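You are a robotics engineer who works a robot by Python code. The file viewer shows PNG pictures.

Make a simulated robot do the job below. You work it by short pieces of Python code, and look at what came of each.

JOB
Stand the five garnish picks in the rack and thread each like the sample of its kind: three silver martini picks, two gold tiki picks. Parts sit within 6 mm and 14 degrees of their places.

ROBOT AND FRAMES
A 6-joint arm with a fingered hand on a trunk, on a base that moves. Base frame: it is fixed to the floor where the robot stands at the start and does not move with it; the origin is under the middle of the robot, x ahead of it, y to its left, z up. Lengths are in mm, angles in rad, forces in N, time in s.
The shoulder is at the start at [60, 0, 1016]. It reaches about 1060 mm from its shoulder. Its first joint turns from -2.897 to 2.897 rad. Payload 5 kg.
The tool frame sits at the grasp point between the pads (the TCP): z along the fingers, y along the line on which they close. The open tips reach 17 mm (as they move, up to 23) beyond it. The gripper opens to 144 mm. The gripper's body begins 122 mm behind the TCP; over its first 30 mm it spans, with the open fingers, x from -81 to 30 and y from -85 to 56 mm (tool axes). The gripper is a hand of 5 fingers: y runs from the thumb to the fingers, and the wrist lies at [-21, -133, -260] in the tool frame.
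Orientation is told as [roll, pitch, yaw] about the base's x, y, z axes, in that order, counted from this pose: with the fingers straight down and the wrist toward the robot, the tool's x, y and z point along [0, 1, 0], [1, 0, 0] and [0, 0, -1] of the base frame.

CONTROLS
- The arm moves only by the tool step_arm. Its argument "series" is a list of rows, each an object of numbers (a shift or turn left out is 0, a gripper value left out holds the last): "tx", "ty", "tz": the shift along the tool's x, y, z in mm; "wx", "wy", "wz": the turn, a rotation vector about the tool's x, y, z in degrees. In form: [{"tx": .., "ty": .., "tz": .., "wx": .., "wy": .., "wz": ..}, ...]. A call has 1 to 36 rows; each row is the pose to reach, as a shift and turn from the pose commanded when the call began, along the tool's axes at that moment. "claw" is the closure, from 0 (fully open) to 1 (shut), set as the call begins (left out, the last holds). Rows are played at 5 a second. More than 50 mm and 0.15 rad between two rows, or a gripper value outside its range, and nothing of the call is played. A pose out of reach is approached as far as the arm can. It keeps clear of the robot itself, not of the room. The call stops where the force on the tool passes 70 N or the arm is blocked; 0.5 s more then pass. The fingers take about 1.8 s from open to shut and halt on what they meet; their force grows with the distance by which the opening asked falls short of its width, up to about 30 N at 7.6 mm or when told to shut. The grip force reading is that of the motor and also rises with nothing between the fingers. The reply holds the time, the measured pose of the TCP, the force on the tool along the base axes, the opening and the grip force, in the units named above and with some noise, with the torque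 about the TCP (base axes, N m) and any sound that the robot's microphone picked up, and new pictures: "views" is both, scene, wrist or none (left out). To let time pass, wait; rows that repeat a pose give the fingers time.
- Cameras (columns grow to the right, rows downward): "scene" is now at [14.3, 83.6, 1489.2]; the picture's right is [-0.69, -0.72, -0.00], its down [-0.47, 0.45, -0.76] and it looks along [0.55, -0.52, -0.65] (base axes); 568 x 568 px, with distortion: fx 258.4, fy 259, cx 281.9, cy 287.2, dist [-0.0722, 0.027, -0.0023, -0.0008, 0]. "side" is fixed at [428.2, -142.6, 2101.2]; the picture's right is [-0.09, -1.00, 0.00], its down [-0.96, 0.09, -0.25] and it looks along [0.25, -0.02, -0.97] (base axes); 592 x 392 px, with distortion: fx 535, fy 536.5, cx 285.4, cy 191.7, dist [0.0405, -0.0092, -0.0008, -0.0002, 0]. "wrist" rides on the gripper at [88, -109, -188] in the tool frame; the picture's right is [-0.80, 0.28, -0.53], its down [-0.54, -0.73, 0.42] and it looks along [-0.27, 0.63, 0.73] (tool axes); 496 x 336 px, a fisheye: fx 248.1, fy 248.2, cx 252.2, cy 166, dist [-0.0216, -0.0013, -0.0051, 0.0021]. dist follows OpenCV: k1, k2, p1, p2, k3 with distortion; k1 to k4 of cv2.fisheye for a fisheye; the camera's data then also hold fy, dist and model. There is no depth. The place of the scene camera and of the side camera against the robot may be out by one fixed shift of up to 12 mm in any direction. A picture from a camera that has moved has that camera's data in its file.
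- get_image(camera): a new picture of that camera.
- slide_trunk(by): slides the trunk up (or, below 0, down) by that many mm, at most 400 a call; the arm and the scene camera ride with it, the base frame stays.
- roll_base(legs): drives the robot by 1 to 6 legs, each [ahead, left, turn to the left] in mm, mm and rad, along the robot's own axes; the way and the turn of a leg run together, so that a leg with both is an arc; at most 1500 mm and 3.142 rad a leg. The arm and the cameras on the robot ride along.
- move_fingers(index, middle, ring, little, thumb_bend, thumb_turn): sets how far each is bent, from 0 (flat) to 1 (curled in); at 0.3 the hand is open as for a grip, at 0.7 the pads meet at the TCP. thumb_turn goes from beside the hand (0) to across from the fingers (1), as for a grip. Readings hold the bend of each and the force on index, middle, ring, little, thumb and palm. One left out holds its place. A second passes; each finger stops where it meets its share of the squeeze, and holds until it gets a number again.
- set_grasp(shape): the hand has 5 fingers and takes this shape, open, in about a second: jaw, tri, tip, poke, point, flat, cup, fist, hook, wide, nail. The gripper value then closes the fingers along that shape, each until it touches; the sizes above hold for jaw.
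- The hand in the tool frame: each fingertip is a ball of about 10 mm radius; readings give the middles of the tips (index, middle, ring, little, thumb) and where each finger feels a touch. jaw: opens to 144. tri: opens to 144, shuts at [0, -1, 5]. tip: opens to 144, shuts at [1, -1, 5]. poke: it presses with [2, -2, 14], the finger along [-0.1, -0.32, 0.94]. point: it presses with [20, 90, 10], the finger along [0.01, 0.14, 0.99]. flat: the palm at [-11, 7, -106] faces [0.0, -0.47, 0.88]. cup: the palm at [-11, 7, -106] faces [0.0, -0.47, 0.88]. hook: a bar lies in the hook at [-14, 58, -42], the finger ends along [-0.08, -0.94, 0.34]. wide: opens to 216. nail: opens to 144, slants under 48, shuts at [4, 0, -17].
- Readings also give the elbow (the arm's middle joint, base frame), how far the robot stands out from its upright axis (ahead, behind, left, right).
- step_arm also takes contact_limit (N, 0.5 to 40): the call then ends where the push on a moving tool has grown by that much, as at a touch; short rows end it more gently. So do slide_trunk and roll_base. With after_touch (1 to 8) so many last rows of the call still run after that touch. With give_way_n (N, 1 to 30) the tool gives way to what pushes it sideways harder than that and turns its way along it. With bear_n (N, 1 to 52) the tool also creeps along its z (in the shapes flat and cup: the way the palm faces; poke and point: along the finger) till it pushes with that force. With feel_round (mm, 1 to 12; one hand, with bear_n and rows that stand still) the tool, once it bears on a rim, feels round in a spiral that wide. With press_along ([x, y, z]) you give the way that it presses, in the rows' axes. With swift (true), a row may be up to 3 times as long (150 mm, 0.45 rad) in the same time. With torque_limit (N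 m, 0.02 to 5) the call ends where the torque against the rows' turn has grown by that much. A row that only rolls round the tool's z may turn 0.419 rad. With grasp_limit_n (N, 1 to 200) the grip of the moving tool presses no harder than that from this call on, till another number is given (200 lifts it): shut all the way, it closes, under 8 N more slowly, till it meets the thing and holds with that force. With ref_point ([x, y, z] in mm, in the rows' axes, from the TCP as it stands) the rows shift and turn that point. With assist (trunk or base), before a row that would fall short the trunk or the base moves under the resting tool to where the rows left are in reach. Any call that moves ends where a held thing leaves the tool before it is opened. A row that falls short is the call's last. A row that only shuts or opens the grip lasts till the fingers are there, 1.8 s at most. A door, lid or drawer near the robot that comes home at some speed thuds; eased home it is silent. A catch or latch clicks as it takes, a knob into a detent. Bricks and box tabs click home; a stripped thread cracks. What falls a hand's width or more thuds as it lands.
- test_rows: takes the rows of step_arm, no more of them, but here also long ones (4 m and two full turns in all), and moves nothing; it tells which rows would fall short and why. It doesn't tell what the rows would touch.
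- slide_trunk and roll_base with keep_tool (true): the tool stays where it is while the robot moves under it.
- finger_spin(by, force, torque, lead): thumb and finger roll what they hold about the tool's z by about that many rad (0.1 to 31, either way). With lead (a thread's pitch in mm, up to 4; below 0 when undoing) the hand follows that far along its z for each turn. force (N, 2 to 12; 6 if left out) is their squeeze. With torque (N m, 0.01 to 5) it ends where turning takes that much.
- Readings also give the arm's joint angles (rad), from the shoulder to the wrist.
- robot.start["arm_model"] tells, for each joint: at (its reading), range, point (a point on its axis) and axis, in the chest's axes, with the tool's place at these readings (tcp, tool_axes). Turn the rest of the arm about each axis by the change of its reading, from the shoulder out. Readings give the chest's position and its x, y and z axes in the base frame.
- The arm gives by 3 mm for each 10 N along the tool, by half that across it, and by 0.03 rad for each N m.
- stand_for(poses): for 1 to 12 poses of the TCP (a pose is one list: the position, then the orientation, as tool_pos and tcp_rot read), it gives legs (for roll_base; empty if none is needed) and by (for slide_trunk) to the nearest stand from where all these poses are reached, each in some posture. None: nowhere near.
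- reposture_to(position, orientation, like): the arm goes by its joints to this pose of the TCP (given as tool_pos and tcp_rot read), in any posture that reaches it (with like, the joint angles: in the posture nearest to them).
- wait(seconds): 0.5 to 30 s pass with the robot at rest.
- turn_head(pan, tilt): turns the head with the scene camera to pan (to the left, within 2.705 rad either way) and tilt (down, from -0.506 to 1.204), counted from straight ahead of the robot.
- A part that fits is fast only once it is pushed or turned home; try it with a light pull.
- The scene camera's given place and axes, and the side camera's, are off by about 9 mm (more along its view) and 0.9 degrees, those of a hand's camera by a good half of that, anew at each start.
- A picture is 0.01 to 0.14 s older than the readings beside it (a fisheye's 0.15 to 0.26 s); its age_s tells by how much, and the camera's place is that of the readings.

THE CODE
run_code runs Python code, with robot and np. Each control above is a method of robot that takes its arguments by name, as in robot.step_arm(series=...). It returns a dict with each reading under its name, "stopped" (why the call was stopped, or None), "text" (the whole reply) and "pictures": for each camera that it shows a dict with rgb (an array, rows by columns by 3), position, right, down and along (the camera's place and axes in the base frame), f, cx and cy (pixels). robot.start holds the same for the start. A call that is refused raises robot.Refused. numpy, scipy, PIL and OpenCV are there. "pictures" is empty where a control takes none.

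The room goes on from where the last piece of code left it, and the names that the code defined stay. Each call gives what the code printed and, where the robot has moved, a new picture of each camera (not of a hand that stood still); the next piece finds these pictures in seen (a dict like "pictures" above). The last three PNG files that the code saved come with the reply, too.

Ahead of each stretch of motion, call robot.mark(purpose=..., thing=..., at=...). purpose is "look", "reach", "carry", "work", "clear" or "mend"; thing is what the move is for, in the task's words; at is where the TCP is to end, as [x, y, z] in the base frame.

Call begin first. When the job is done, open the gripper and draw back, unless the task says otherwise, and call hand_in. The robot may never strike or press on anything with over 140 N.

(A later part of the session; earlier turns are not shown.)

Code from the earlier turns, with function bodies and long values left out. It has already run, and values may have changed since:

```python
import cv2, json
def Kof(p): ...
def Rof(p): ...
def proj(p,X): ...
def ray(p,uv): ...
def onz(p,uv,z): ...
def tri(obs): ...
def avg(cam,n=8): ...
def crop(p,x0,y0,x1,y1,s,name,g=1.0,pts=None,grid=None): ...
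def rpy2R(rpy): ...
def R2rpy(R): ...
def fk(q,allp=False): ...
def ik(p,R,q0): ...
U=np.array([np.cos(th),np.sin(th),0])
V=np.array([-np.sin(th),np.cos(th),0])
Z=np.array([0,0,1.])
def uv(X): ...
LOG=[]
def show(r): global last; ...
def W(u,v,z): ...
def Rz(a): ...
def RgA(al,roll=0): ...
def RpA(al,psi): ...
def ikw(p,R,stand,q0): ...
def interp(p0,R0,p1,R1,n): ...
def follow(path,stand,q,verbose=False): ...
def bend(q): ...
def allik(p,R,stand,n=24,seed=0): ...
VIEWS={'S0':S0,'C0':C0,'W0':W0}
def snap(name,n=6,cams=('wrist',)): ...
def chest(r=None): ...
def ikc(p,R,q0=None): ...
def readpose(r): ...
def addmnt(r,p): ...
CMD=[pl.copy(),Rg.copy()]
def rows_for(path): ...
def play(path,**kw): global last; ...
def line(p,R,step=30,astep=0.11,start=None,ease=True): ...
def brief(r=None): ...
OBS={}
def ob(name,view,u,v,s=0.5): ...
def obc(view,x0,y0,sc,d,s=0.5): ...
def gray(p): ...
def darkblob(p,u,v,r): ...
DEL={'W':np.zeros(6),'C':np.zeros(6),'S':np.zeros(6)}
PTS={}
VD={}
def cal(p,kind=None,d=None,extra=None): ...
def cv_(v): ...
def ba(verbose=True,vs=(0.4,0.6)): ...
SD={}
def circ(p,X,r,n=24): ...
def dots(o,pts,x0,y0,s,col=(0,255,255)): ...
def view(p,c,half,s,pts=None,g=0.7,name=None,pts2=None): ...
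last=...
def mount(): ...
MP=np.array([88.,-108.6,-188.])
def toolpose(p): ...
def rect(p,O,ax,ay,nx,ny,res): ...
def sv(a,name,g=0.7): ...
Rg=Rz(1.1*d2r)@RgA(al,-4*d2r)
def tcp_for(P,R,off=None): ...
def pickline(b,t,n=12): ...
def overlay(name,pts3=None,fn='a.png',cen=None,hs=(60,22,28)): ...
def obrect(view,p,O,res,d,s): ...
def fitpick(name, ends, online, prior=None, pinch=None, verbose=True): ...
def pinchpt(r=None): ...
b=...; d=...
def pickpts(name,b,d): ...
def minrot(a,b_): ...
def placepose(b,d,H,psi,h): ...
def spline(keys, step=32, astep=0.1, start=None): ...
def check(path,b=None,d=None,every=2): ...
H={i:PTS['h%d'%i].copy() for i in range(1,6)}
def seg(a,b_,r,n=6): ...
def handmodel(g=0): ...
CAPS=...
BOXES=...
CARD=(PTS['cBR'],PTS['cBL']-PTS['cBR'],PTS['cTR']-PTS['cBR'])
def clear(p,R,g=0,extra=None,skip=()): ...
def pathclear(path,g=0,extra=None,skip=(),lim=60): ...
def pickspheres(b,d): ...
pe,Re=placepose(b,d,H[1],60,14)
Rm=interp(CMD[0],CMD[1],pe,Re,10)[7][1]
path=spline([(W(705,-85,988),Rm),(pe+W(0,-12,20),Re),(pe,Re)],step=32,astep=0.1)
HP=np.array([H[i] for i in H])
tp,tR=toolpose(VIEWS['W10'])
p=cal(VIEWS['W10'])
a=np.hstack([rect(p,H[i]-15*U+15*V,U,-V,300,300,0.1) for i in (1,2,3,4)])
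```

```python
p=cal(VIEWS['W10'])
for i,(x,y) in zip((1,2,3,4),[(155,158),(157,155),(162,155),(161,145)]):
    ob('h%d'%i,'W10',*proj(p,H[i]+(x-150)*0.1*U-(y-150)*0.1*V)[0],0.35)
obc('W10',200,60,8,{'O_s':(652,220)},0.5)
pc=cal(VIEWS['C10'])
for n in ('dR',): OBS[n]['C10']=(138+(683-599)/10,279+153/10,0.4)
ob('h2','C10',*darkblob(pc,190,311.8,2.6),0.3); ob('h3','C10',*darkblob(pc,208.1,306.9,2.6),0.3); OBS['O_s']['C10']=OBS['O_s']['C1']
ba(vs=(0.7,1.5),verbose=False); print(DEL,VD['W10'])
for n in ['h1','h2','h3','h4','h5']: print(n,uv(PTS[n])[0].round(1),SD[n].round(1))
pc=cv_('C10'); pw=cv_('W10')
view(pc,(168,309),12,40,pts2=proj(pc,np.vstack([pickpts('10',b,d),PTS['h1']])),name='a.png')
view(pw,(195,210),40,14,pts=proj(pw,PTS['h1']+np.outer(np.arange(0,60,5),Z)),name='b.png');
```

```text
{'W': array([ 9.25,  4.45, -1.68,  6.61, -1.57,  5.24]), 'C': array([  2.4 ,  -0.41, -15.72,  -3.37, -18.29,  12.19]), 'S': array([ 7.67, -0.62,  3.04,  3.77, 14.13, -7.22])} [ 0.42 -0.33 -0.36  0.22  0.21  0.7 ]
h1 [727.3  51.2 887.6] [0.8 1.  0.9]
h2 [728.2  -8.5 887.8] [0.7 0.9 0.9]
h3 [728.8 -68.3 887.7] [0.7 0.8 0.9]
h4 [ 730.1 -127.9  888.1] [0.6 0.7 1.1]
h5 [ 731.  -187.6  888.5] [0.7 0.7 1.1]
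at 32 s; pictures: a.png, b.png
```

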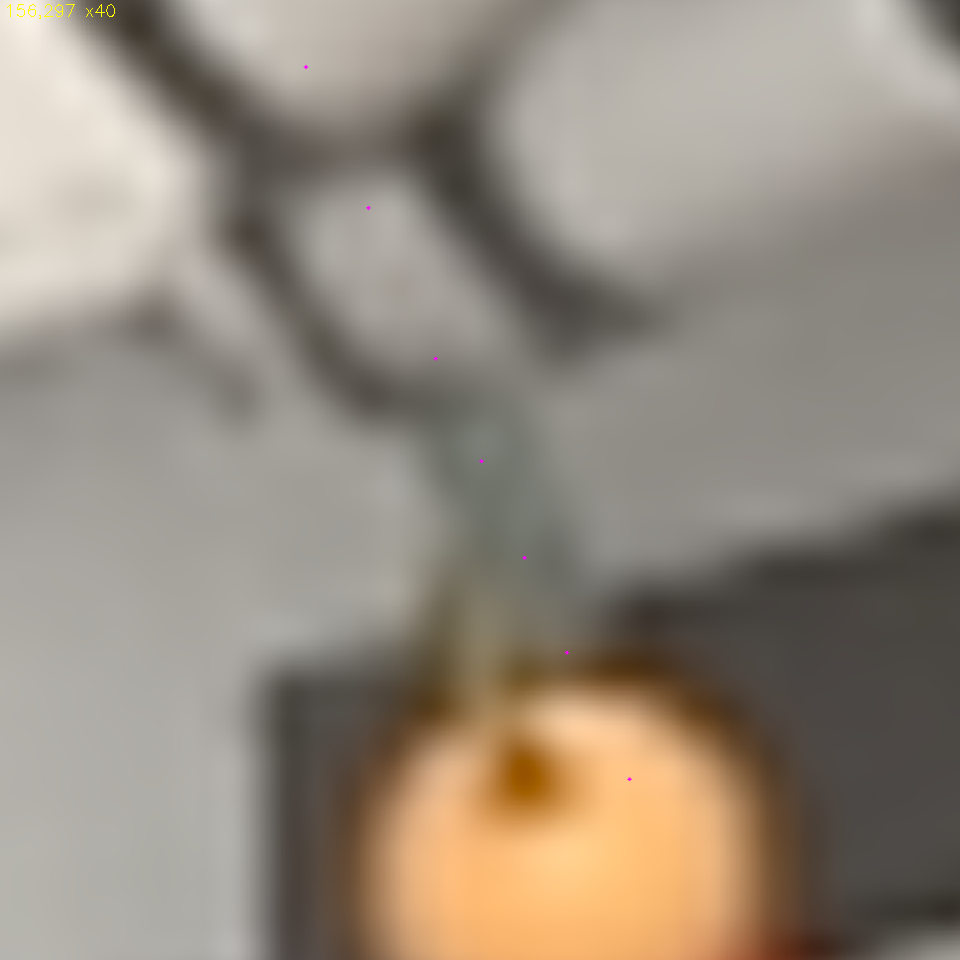

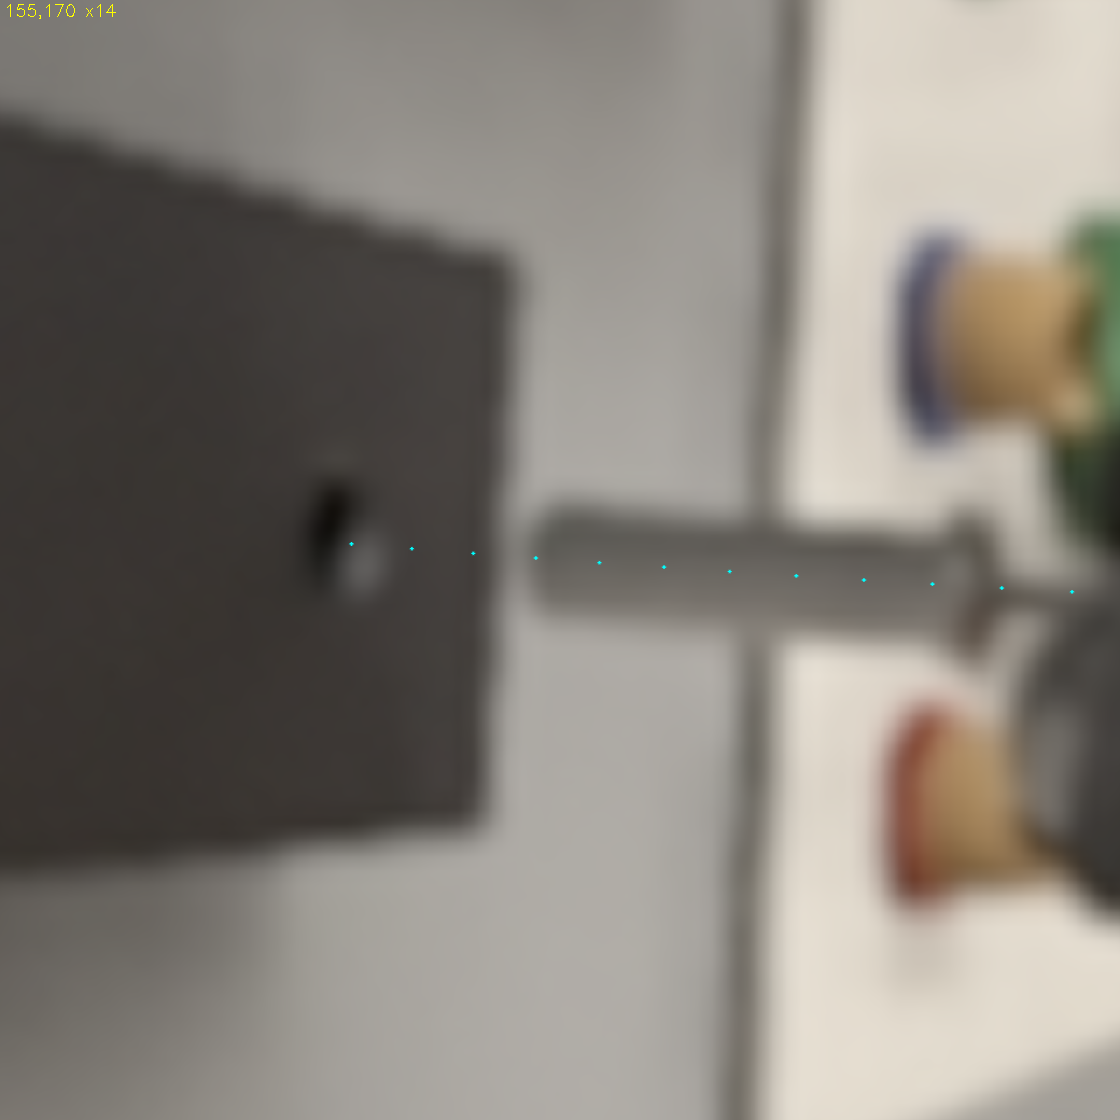

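```python
def play(path,**kw):
    global last
    p00=CMD[0].copy(); R00=CMD[1].copy(); e0=np.array(last['tool_pos'])-p00
    r=robot.step_arm(series=rows_for(path),**kw); last=r
    if r['stopped'] is None: CMD[0]=np.array(path[-1][0],float); CMD[1]=np.array(path[-1][1])
    else:
        print('STOPPED:',r['stopped'])
        m=np.array(r['tool_pos'])-e0; ks=[(p00,R00)]+list(path); best=None
        for i in range(len(ks)-1):
            a,c=ks[i][0],ks[i+1][0]; L=(c-a)@(c-a); t=np.clip((m-a)@(c-a)/L,0,1) if L>1e-9 else 0; x=a+t*(c-a); dd=np.linalg.norm(m-x)
            if best is None or dd<best[0]: best=(dd,x,interp(a,ks[i][1],c,ks[i+1][1],100)[max(0,int(t*100)-1)][1])
        CMD[0]=best[1]; CMD[1]=best[2]
    LOG.append({k:v for k,v in r.items() if k!='pictures'})
    return r
pa=CMD[0].copy()
r=play([(pa-[0,0,z],CMD[1]) for z in (4,8,11,13,15,17,19,22,25,28,31,33)],contact_limit=2.5); brief()
snap('11',4,('wrist','scene'))
pw=cal(VIEWS['W11']); view(pw,(205,210),45,12,pts=proj(pw,PTS['h1']+np.outer(np.arange(0,60,5),Z)),name='b.png');
print(uv(toolpose(VIEWS['W11'])[0]))
```

```text
t 34.7 uvz [727.1  50.6 921.5] cmd [727.6  50.2 921. ] F [0.1, 0.4, 0.3] w 0.1 gf 5.6 ff [4.8, 0.0, 0.0, 0.0, 4.9, 0.0] idx [2.0, 10.0, 5.9] thb [0.9, -9.8, 4.1] stop None
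[[728.3  51.7 919.7]]
at 35 s; pictures: scene, wrist, side, b.png
```

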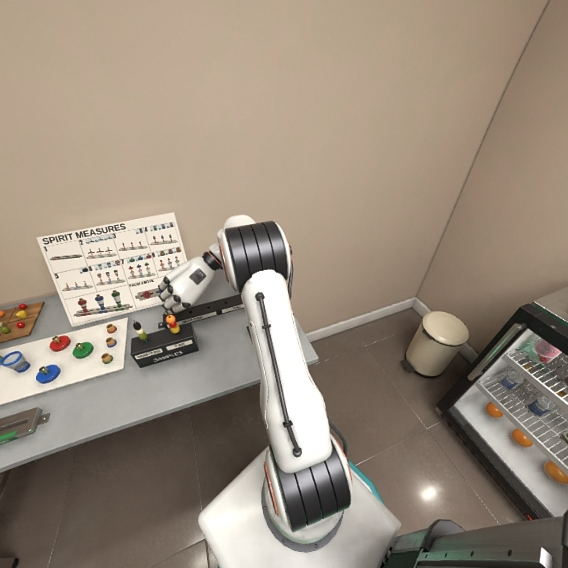

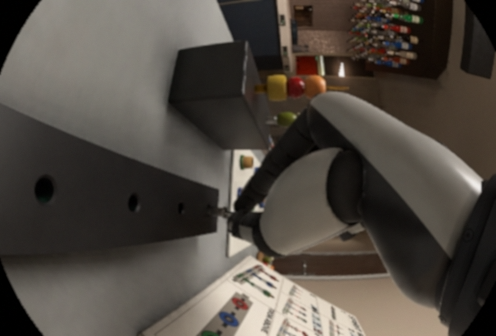

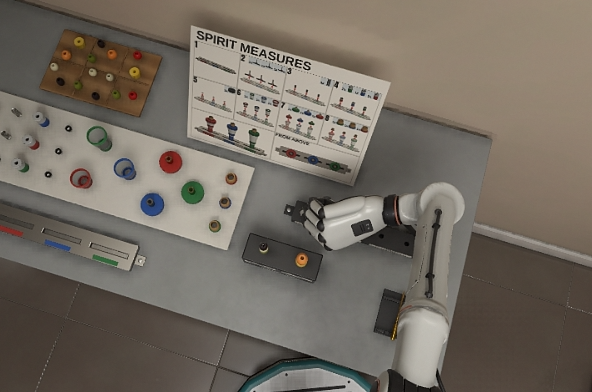

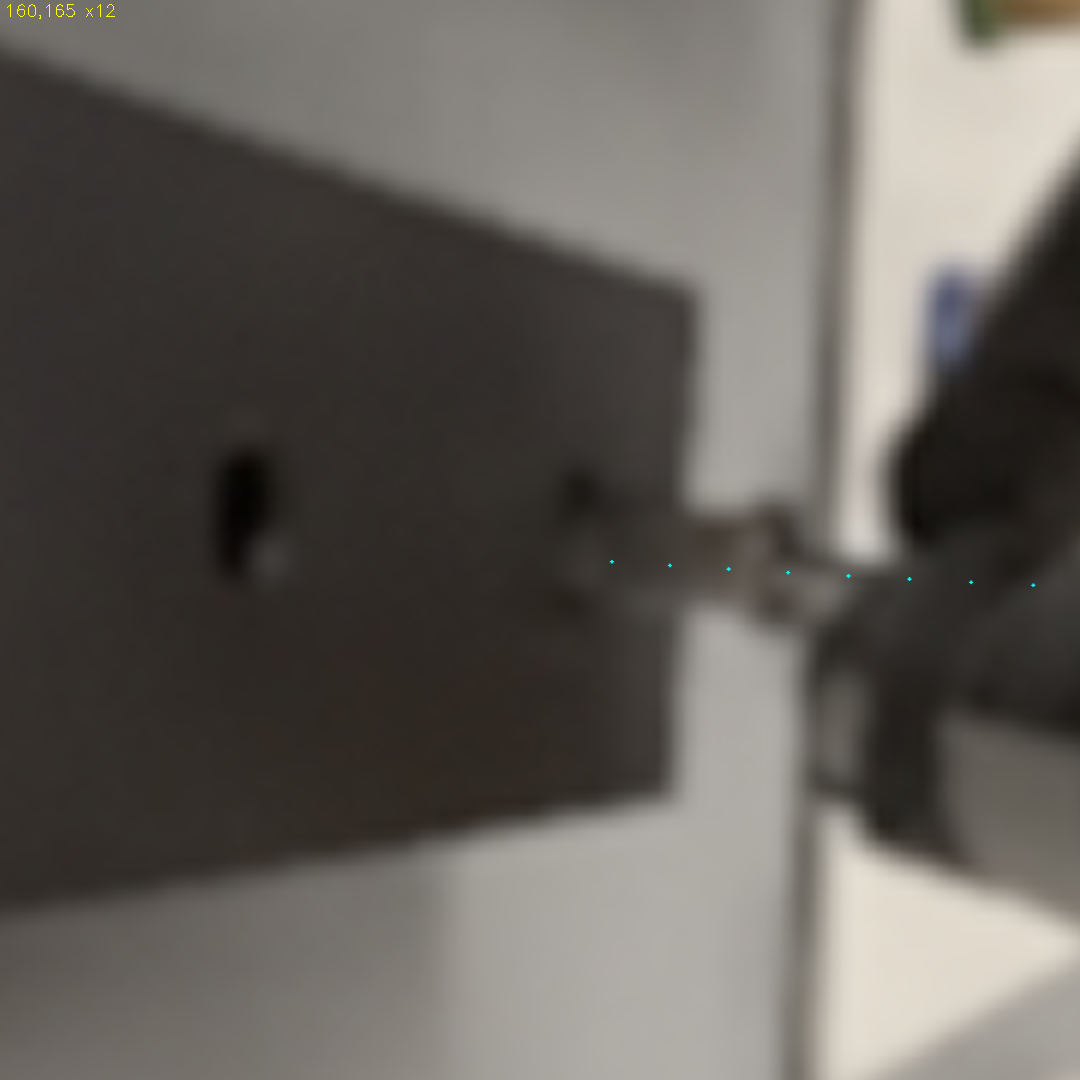

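```python
pa=CMD[0].copy()
r=play([(pa-[0,0,z],CMD[1]) for z in (1.5,3,4.5)],contact_limit=2.0); brief()
H={i:PTS['h%d'%i].copy() for i in range(1,6)}
for i in H: H[i][2]=888.0
def addpick(i): CAPS['pick%d'%i]=(H[i].copy(),H[i]+[0,0,92],2.5)
addpick(1)
GP={2:W(566.2,-212.4,877.8),3:W(566.6,-240.1,877.8),4:W(567.0,-267.8,877.8),5:W(567.4,-295.5,877.8)}
def backdir(R): f=R[:,2].copy(); f[2]=0; return -f/np.linalg.norm(f)
def to_pregrasp(k,dz=18):
    p0,R0=CMD; pg=tcp_for(GP[k]+[0,0,dz],Rg)
    k1=(p0+backdir(R0)*35+[0,0,12],R0)
    it=interp(k1[0],R0,pg,Rg,10)
    k2=(it[4][0]*[1,1,0]+[0,0,965]+W(15,-25,0),it[3][1])
    k3=(pg+[0,0,30],Rg)
    return [k1,k2,k3,(pg,Rg)]
keys=to_pregrasp(2)
path=spline(keys,step=36,astep=0.11); check(path); pathclear(path[2:],5); pathclear(path[:3],10)
```

```text
STOPPED: stopped in row 3: the force on the tool changed by as much as was asked; the commanded pose now lies on the row's line, as far along as the tool got
t 36.1 uvz [726.5  51.8 918.5] cmd [727.6  50.2 918. ] F [-0.8, -0.9, 0.9] w 0.0 gf 5.4 ff [5.4, 0.0, 0.1, 0.0, 5.6, 0.0] idx [2.0, 10.0, 5.9] thb [1.8, -8.9, 2.4] stop stopped in row 3: the force on the tool changed by as much as was asked; the commanded pose now lies on the row's line, as far along as the tool got
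rows 20 ik worst 0.0 margin [2.19 1.4  1.03 0.89 0.59 0.73]
clearance {'tiki': (34, 0), 'tikitip': (51, 0), 'pick1': (46, 0), 'block': (22, 0), 'rack': (31, 0), 'table': (18, 17)}
clearance {'tiki': (25, 1), 'tikitip': (43, 0), 'pick1': (7, 0), 'block': (20, 2), 'rack': (14, 0), 'table': (36, 0)}
at 36 s; pictures: scene, wrist, side
```

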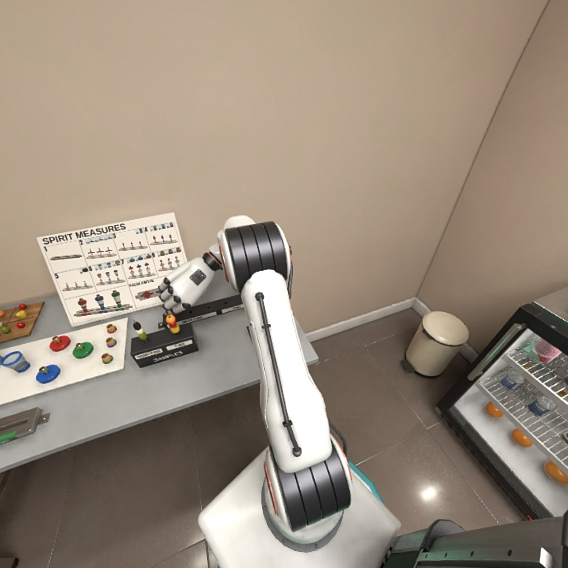

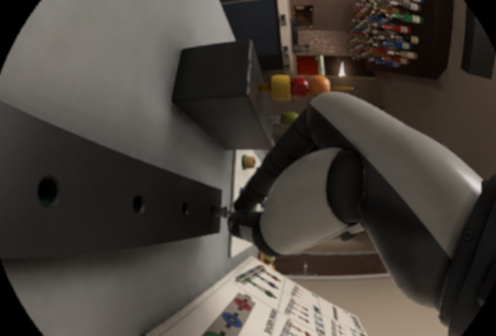

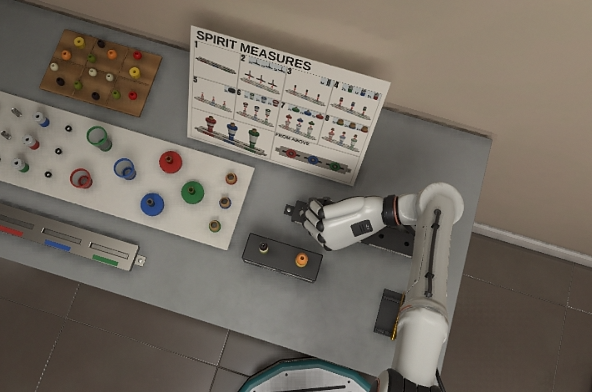

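```python
for k in GP: GP[k][2]=879.0
robot.mark(purpose='clear',thing='first silver martini pick',at=(CMD[0]+backdir(CMD[1])*35).round(1).tolist())
r=play([tuple(CMD)]*2,claw=1-9.5/144); brief()
robot.mark(purpose='reach',thing='first gold tiki pick',at=tcp_for(GP[2],Rg).round(1).tolist())
path=spline(to_pregrasp(2),step=32,astep=0.105)
r=play(path+[path[-1]]); brief()
snap('12',5,('wrist','scene','side')); addmnt(last,VIEWS['W12'])
PL=np.vstack([pickline(PTS['b%d'%i],PTS['t%d'%i]) for i in range(2,6)])
overlay('12',PL)
def cradle(name,fn='b.png'):
    a=rect(cal(VIEWS['W'+name]),W(505,-190,880.5),U,-V,1100,1000,0.125)
    for k in GP:
        g=uv(GP[k])[0]; cv2.drawMarker(a,(int((g[0]-505)*8),int((-190-g[1])*8)),(0,255,255),cv2.MARKER_CROSS,15,1)
    sv(a,fn)
cradle('12')
```

```text
t 37.8 uvz [726.2  51.6 918.4] cmd [727.6  50.2 918. ] F [0.0, -0.8, 0.1] w 8.4 gf 0.0 ff [0.0, 0.0, 0.0, 0.1, 0.1, 0.1] idx [0.8, 15.7, 6.1] thb [-0.1, -16.5, 4.2] stop None
t 42.4 uvz [ 570.1 -211.   899.7] cmd [ 570.1 -211.8  900.6] F [0.6, -0.3, -0.2] w 8.5 gf 0.1 ff [0.0, 0.0, 0.0, 0.1, 0.0, 0.1] idx [0.8, 15.7, 6.1] thb [-0.1, -16.5, 4.2] stop None
true tcp [ 569.6 -210.5  899.6] err [-0.4  1.3 -1. ] rot err [-1.9  2.1 -1.1]
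at 42 s; pictures: scene, wrist, side, a.png, b.png
```

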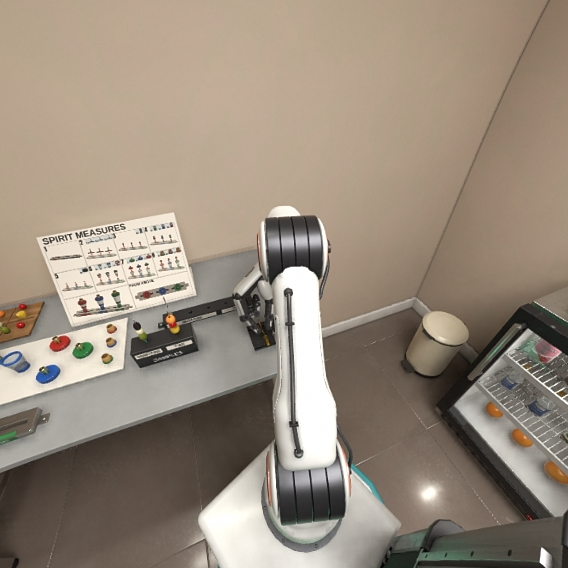

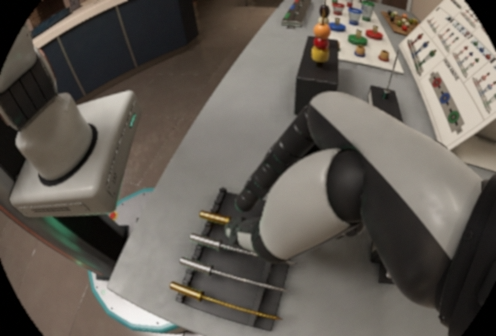

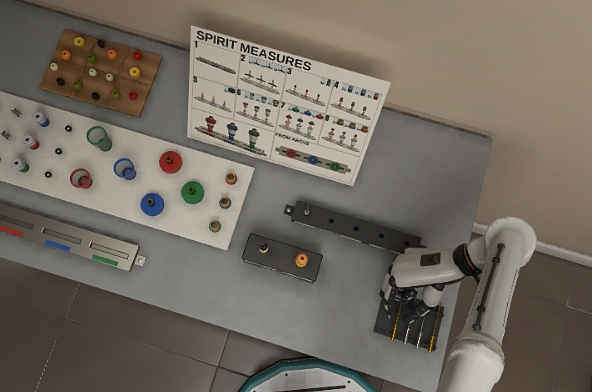

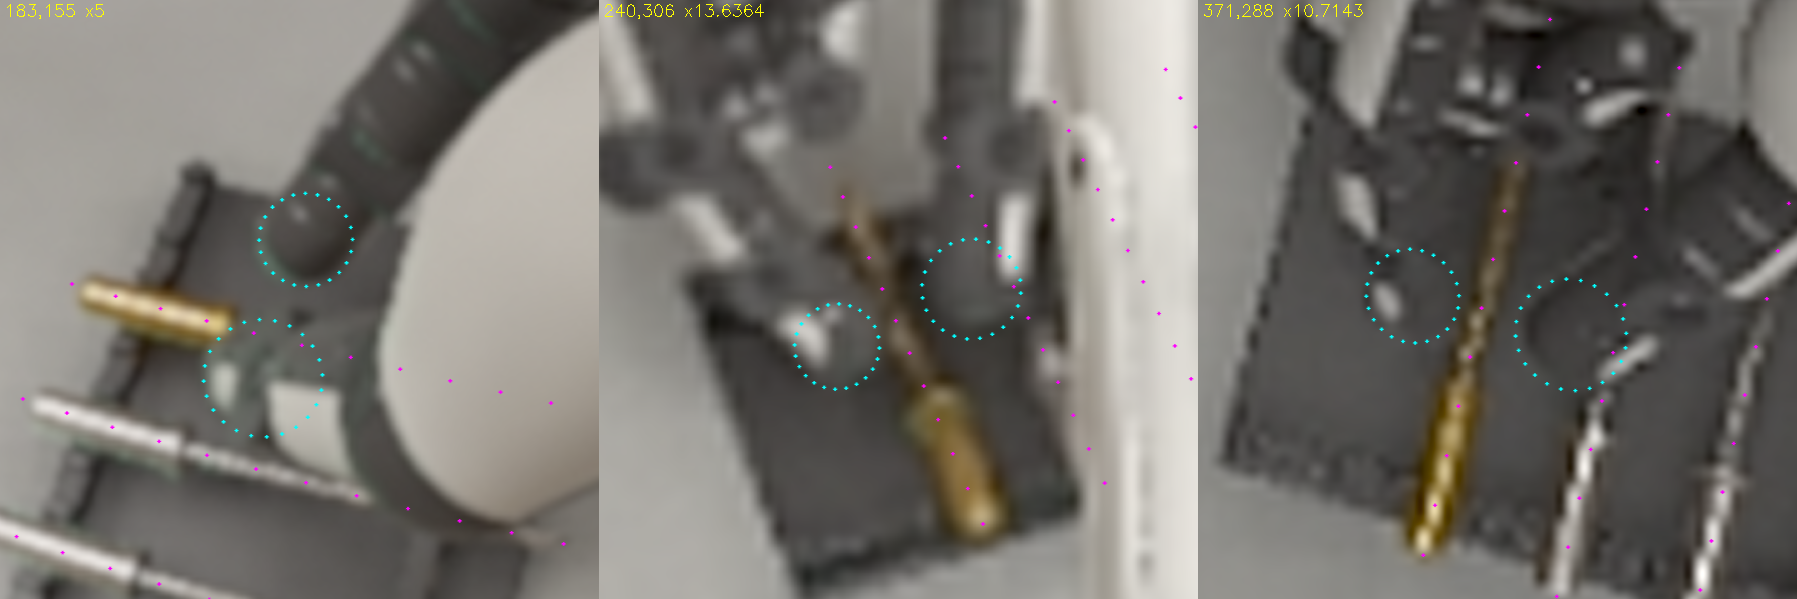

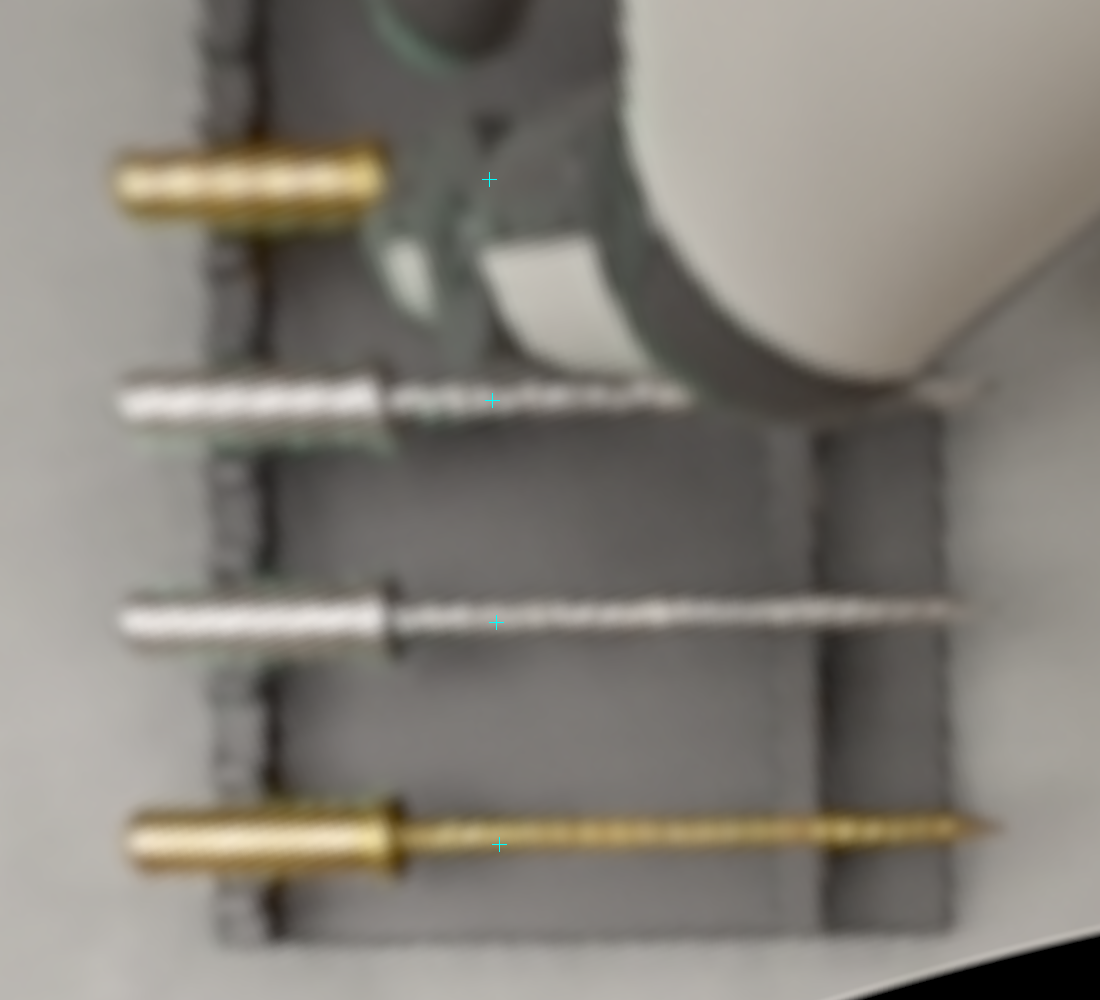

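```python
pg=tcp_for(GP[2]+W(0.5,1.0,0),Rg)
r=play(line(pg,Rg,step=6),contact_limit=3); brief(); print(r.get('touch'))
snap('13',3,('wrist','scene','side'))
overlay('13',PL)
```

```text
t 43.7 uvz [ 570.4 -210.6  883.2] cmd [ 570.6 -210.8  882.6] F [0.2, 0.1, 1.6] w 8.5 gf 0.0 ff [2.6, 0.0, 0.0, 0.1, 0.0, 0.0] idx [0.8, 15.7, 6.1] thb [-0.1, -16.5, 4.2] stop None
[[-6.1, 16.6, 17.0], None, None, None, None]
true tcp [ 571.4 -209.8  881.7] err [ 0.8  1.  -0.9] rot err [-1.7  2.2 -1.6]
at 44 s; pictures: scene, wrist, side, a.png
```

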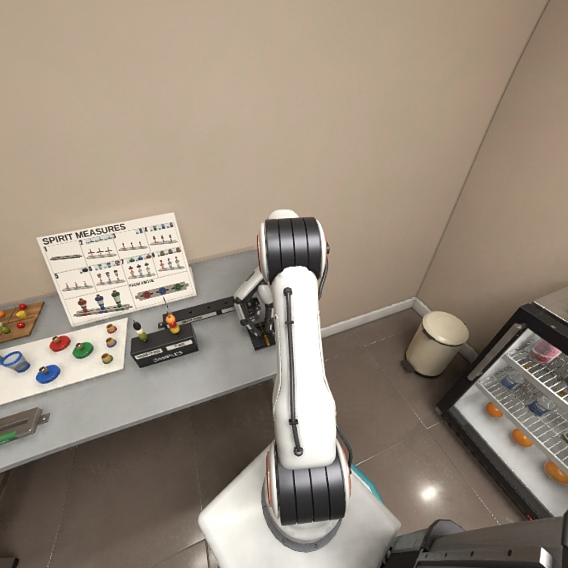

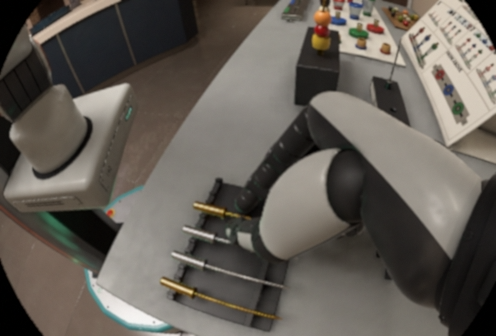

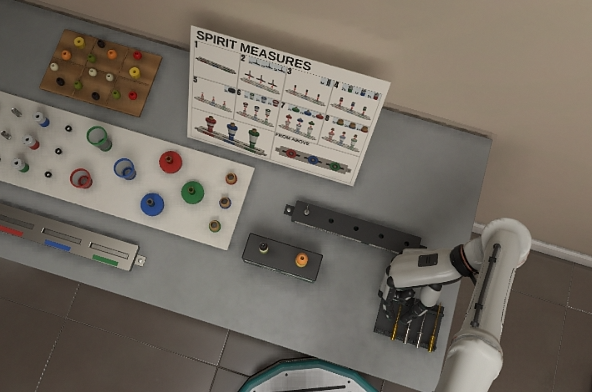

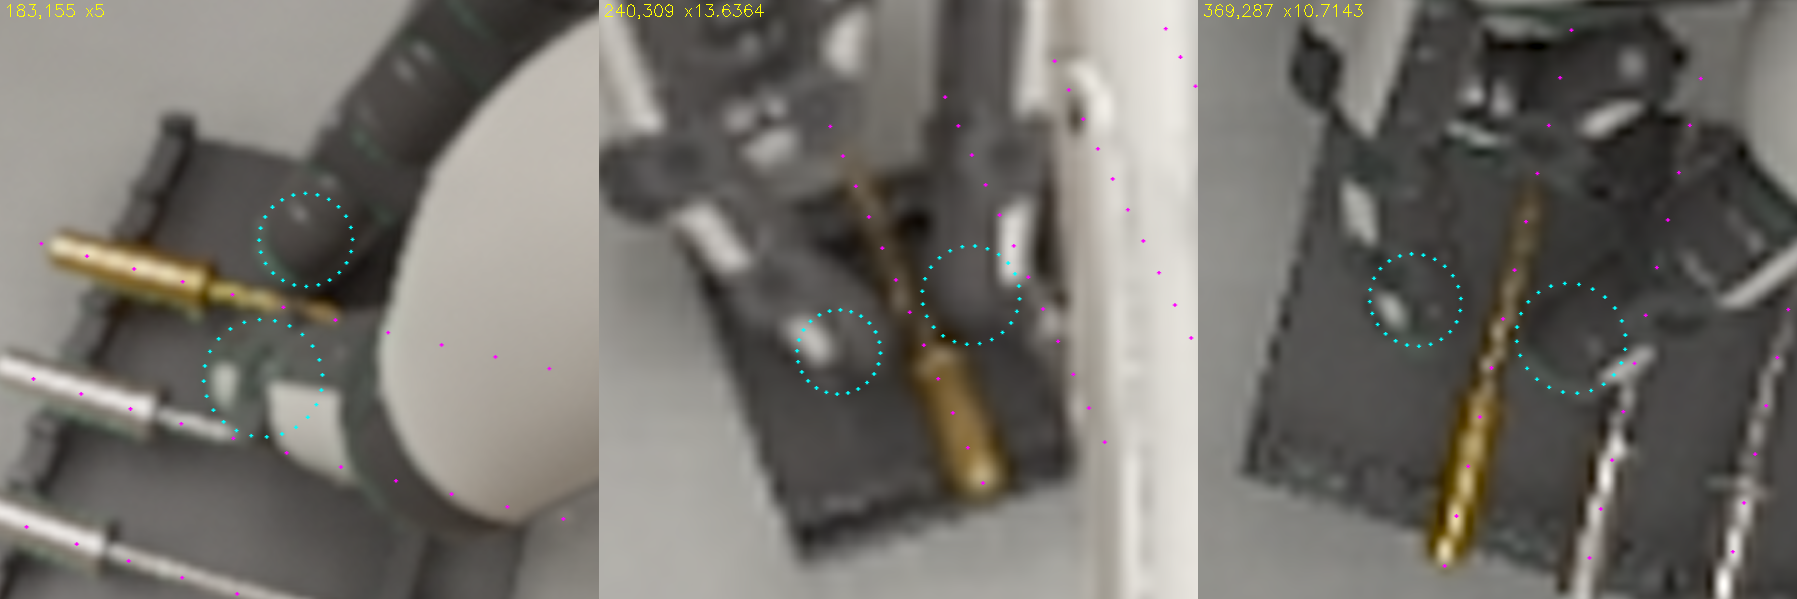

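```python
pp=(CMD[0]+W(0,-1.6,1.2),Rg)
r=play([pp]*5,claw=1.0,grasp_limit_n=12); brief(); print(r.get('touch'))
ft=np.array(r['fingertips']); sep=np.linalg.norm(ft[0]-ft[4]); print('sep',sep)
if sep>17.5:
    robot.mark(purpose='carry',thing='first gold tiki pick',at=(H[4]+[0,0,30]).round(1).tolist())
    p1=CMD[0].copy()
    r=play([(p1+[0,0,z],Rg) for z in (3,8,16,28,42,55,62,65)]); brief(); print(r.get('touch'))
snap('14',5,('wrist','scene','side')); addmnt(last,VIEWS['W14'])
overlay('14',None,hs=(50,25,30))
```

```text
t 45.2 uvz [ 571.2 -213.5  885.4] cmd [ 570.6 -212.4  883.8] F [0.6, 1.2, 7.7] w 0.0 gf 5.2 ff [5.8, 0.0, 0.1, 0.0, 4.7, 0.1] idx [3.0, 4.9, 4.0] thb [1.4, -7.6, 3.2] stop None
[[-1.5, -0.7, 9.4], None, None, None, [-3.2, -2.4, 9.5]]
sep 12.627351266199891
true tcp [ 571.1 -213.1  886.3] err [ 0.5 -0.8  2.5] rot err [-2.7  2.5 -1. ]
at 45 s; pictures: scene, wrist, side, a.png
```

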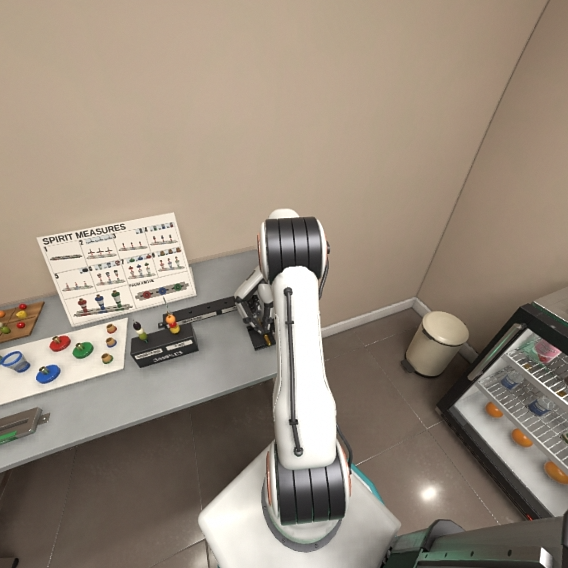

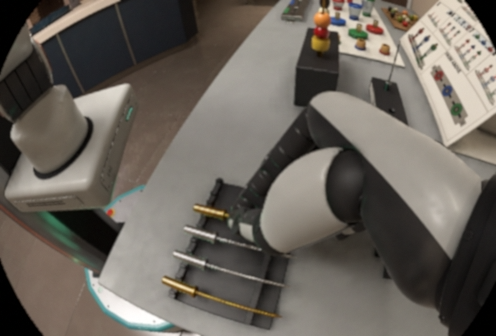

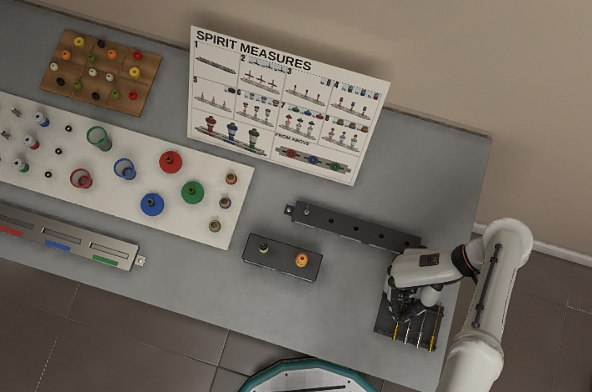

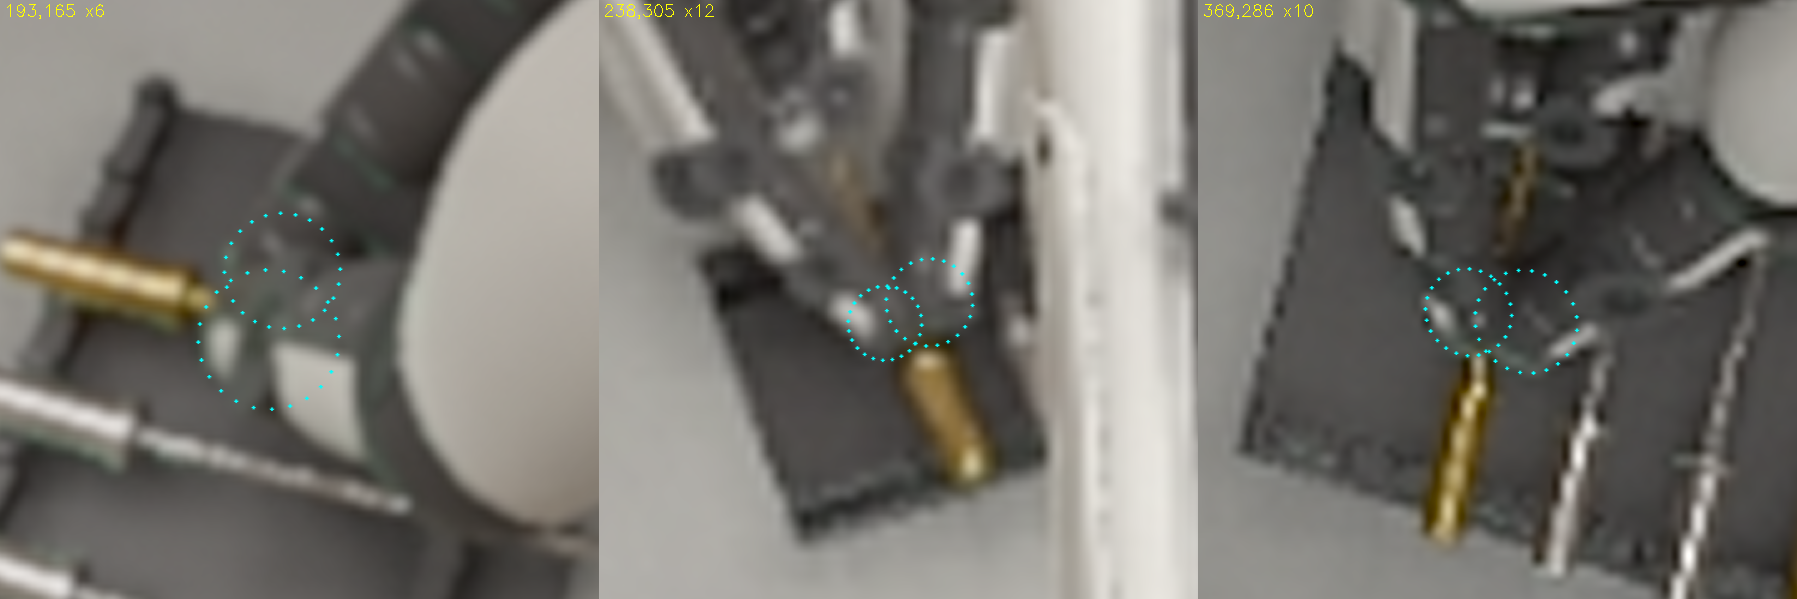

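```python
robot.mark(purpose='mend',thing='first gold tiki pick',at=(CMD[0]+[0,0,-3]).round(1).tolist())
r=play([tuple(CMD)]*2,claw=1-9.0/144); brief()
pa=CMD[0].copy()
r=play([(pa-[0,0,z],Rg) for z in (1.5,2.5,3.5,4.5)],contact_limit=3); brief(); print(r.get('touch'))
snap('15',3,('wrist','scene','side'))
overlay('15',PL)
```

```text
t 47.5 uvz [ 571.1 -212.   885.8] cmd [ 570.6 -212.4  883.8] F [0.3, -0.8, 0.2] w 9.9 gf 0.0 ff [0.0, 0.0, 0.0, 0.0, 0.0, 0.0] idx [0.9, 13.5, 6.4] thb [-0.4, -16.1, 4.7] stop None
STOPPED: stopped in row 4: the force on the tool changed by as much as was asked; the commanded pose now lies on the row's line, as far along as the tool got
t 48.8 uvz [ 571.3 -212.7  883. ] cmd [ 570.6 -212.4  881. ] F [-0.5, 0.4, 0.6] w 10.1 gf 0.2 ff [0.1, 0.1, 0.0, 0.0, 0.0, 0.0] idx [0.9, 13.5, 6.4] thb [-0.4, -16.1, 4.7] stop stopped in row 4: the force on the tool changed by as much as was asked; the commanded pose now lies on the row's line, as far along as the tool got
None
true tcp [ 570.8 -212.5  883.1] err [ 0.3 -0.1  2.1] rot err [-0.2  1.3 -1.8]
at 49 s; pictures: scene, wrist, side, a.png
```

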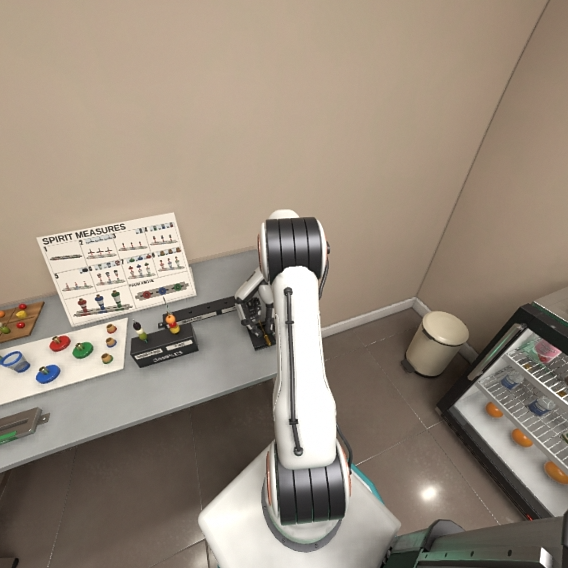

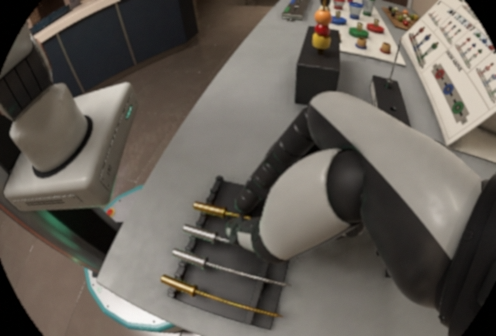

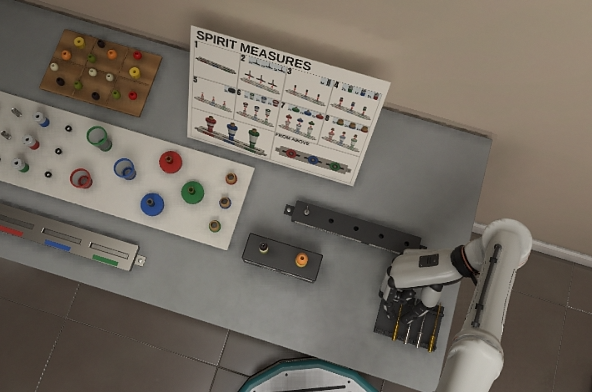

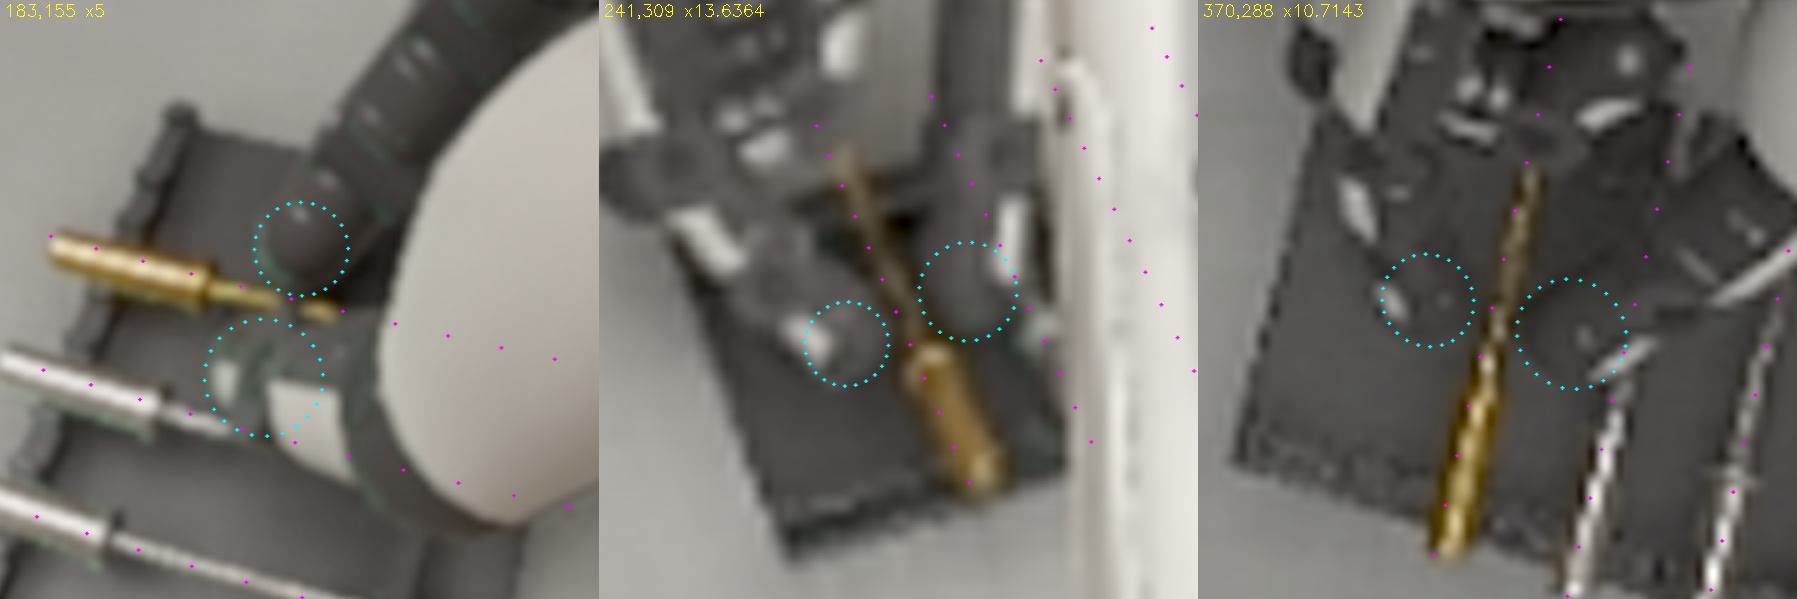

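```python
pp=(CMD[0]+W(0,-0.2,-2.0),Rg)
r=play([pp]*2); brief(); print(r.get('touch'))
def pinch_pick(k,thing,hole,name):
    r=play([tuple(CMD)]*4,claw=1.0,grasp_limit_n=12); brief(); print(r.get('touch'))
    ft=np.array(r['fingertips']); sep=np.linalg.norm(ft[0]-ft[4]); print('sep',sep)
    if sep>17.5:
        robot.mark(purpose='carry',thing=thing,at=(H[hole]+[0,0,30]).round(1).tolist())
        p1=CMD[0].copy()
        r=play([(p1+[0,0,z],Rg) for z in (4,10,18,30,44,57,64,67)]); brief(); print(r.get('touch'))
    snap(name,5,('wrist','scene','side')); addmnt(last,VIEWS['W'+name])
    overlay(name,None,hs=(60,25,30))
pinch_pick(2,'first gold tiki pick',4,'16')
```

```text
t 49.3 uvz [ 571.4 -212.3  882.5] cmd [ 570.6 -212.6  879. ] F [0.4, 1.3, 5.5] w 10.1 gf 0.0 ff [5.6, 0.0, 0.1, 0.0, 0.0, 0.0] idx [2.3, 15.0, 6.4] thb [-0.4, -16.1, 4.7] stop None
[[-5.7, 14.3, 16.2], None, None, None, None]
t 51.2 uvz [ 570.7 -213.1  880.5] cmd [ 570.6 -212.6  879. ] F [0.2, 0.7, 2.2] w 2.1 gf 11.7 ff [10.4, 0.0, 0.0, 0.1, 11.7, 0.0] idx [1.9, 8.2, 5.3] thb [0.8, -10.0, 4.2] stop None
[[2.1, 1.4, 5.7], None, None, None, [-1.7, -3.1, 5.6]]
sep 18.26636252788168
STOPPED: stopped in row 5: the held thing left the tool; the commanded pose is now the measured one
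t 52.5 uvz [ 571.2 -212.7  896.1] cmd [ 570.6 -212.6  894.6] F [-0.1, -0.1, 0.6] w 0.2 gf 9.1 ff [0.0, 0.1, 0.0, 0.0, 0.0, 0.0] idx [1.8, 6.3, 6.5] thb [0.5, -7.9, 3.8] stop stopped in row 5: the held thing left the tool; the commanded pose is now the measured one
None
true tcp [ 571.  -213.3  895.2] err [ 0.4 -0.7  0.7] rot err [-1.5  4.5  0.5]
at 52 s; pictures: scene, wrist, side, a.png
```

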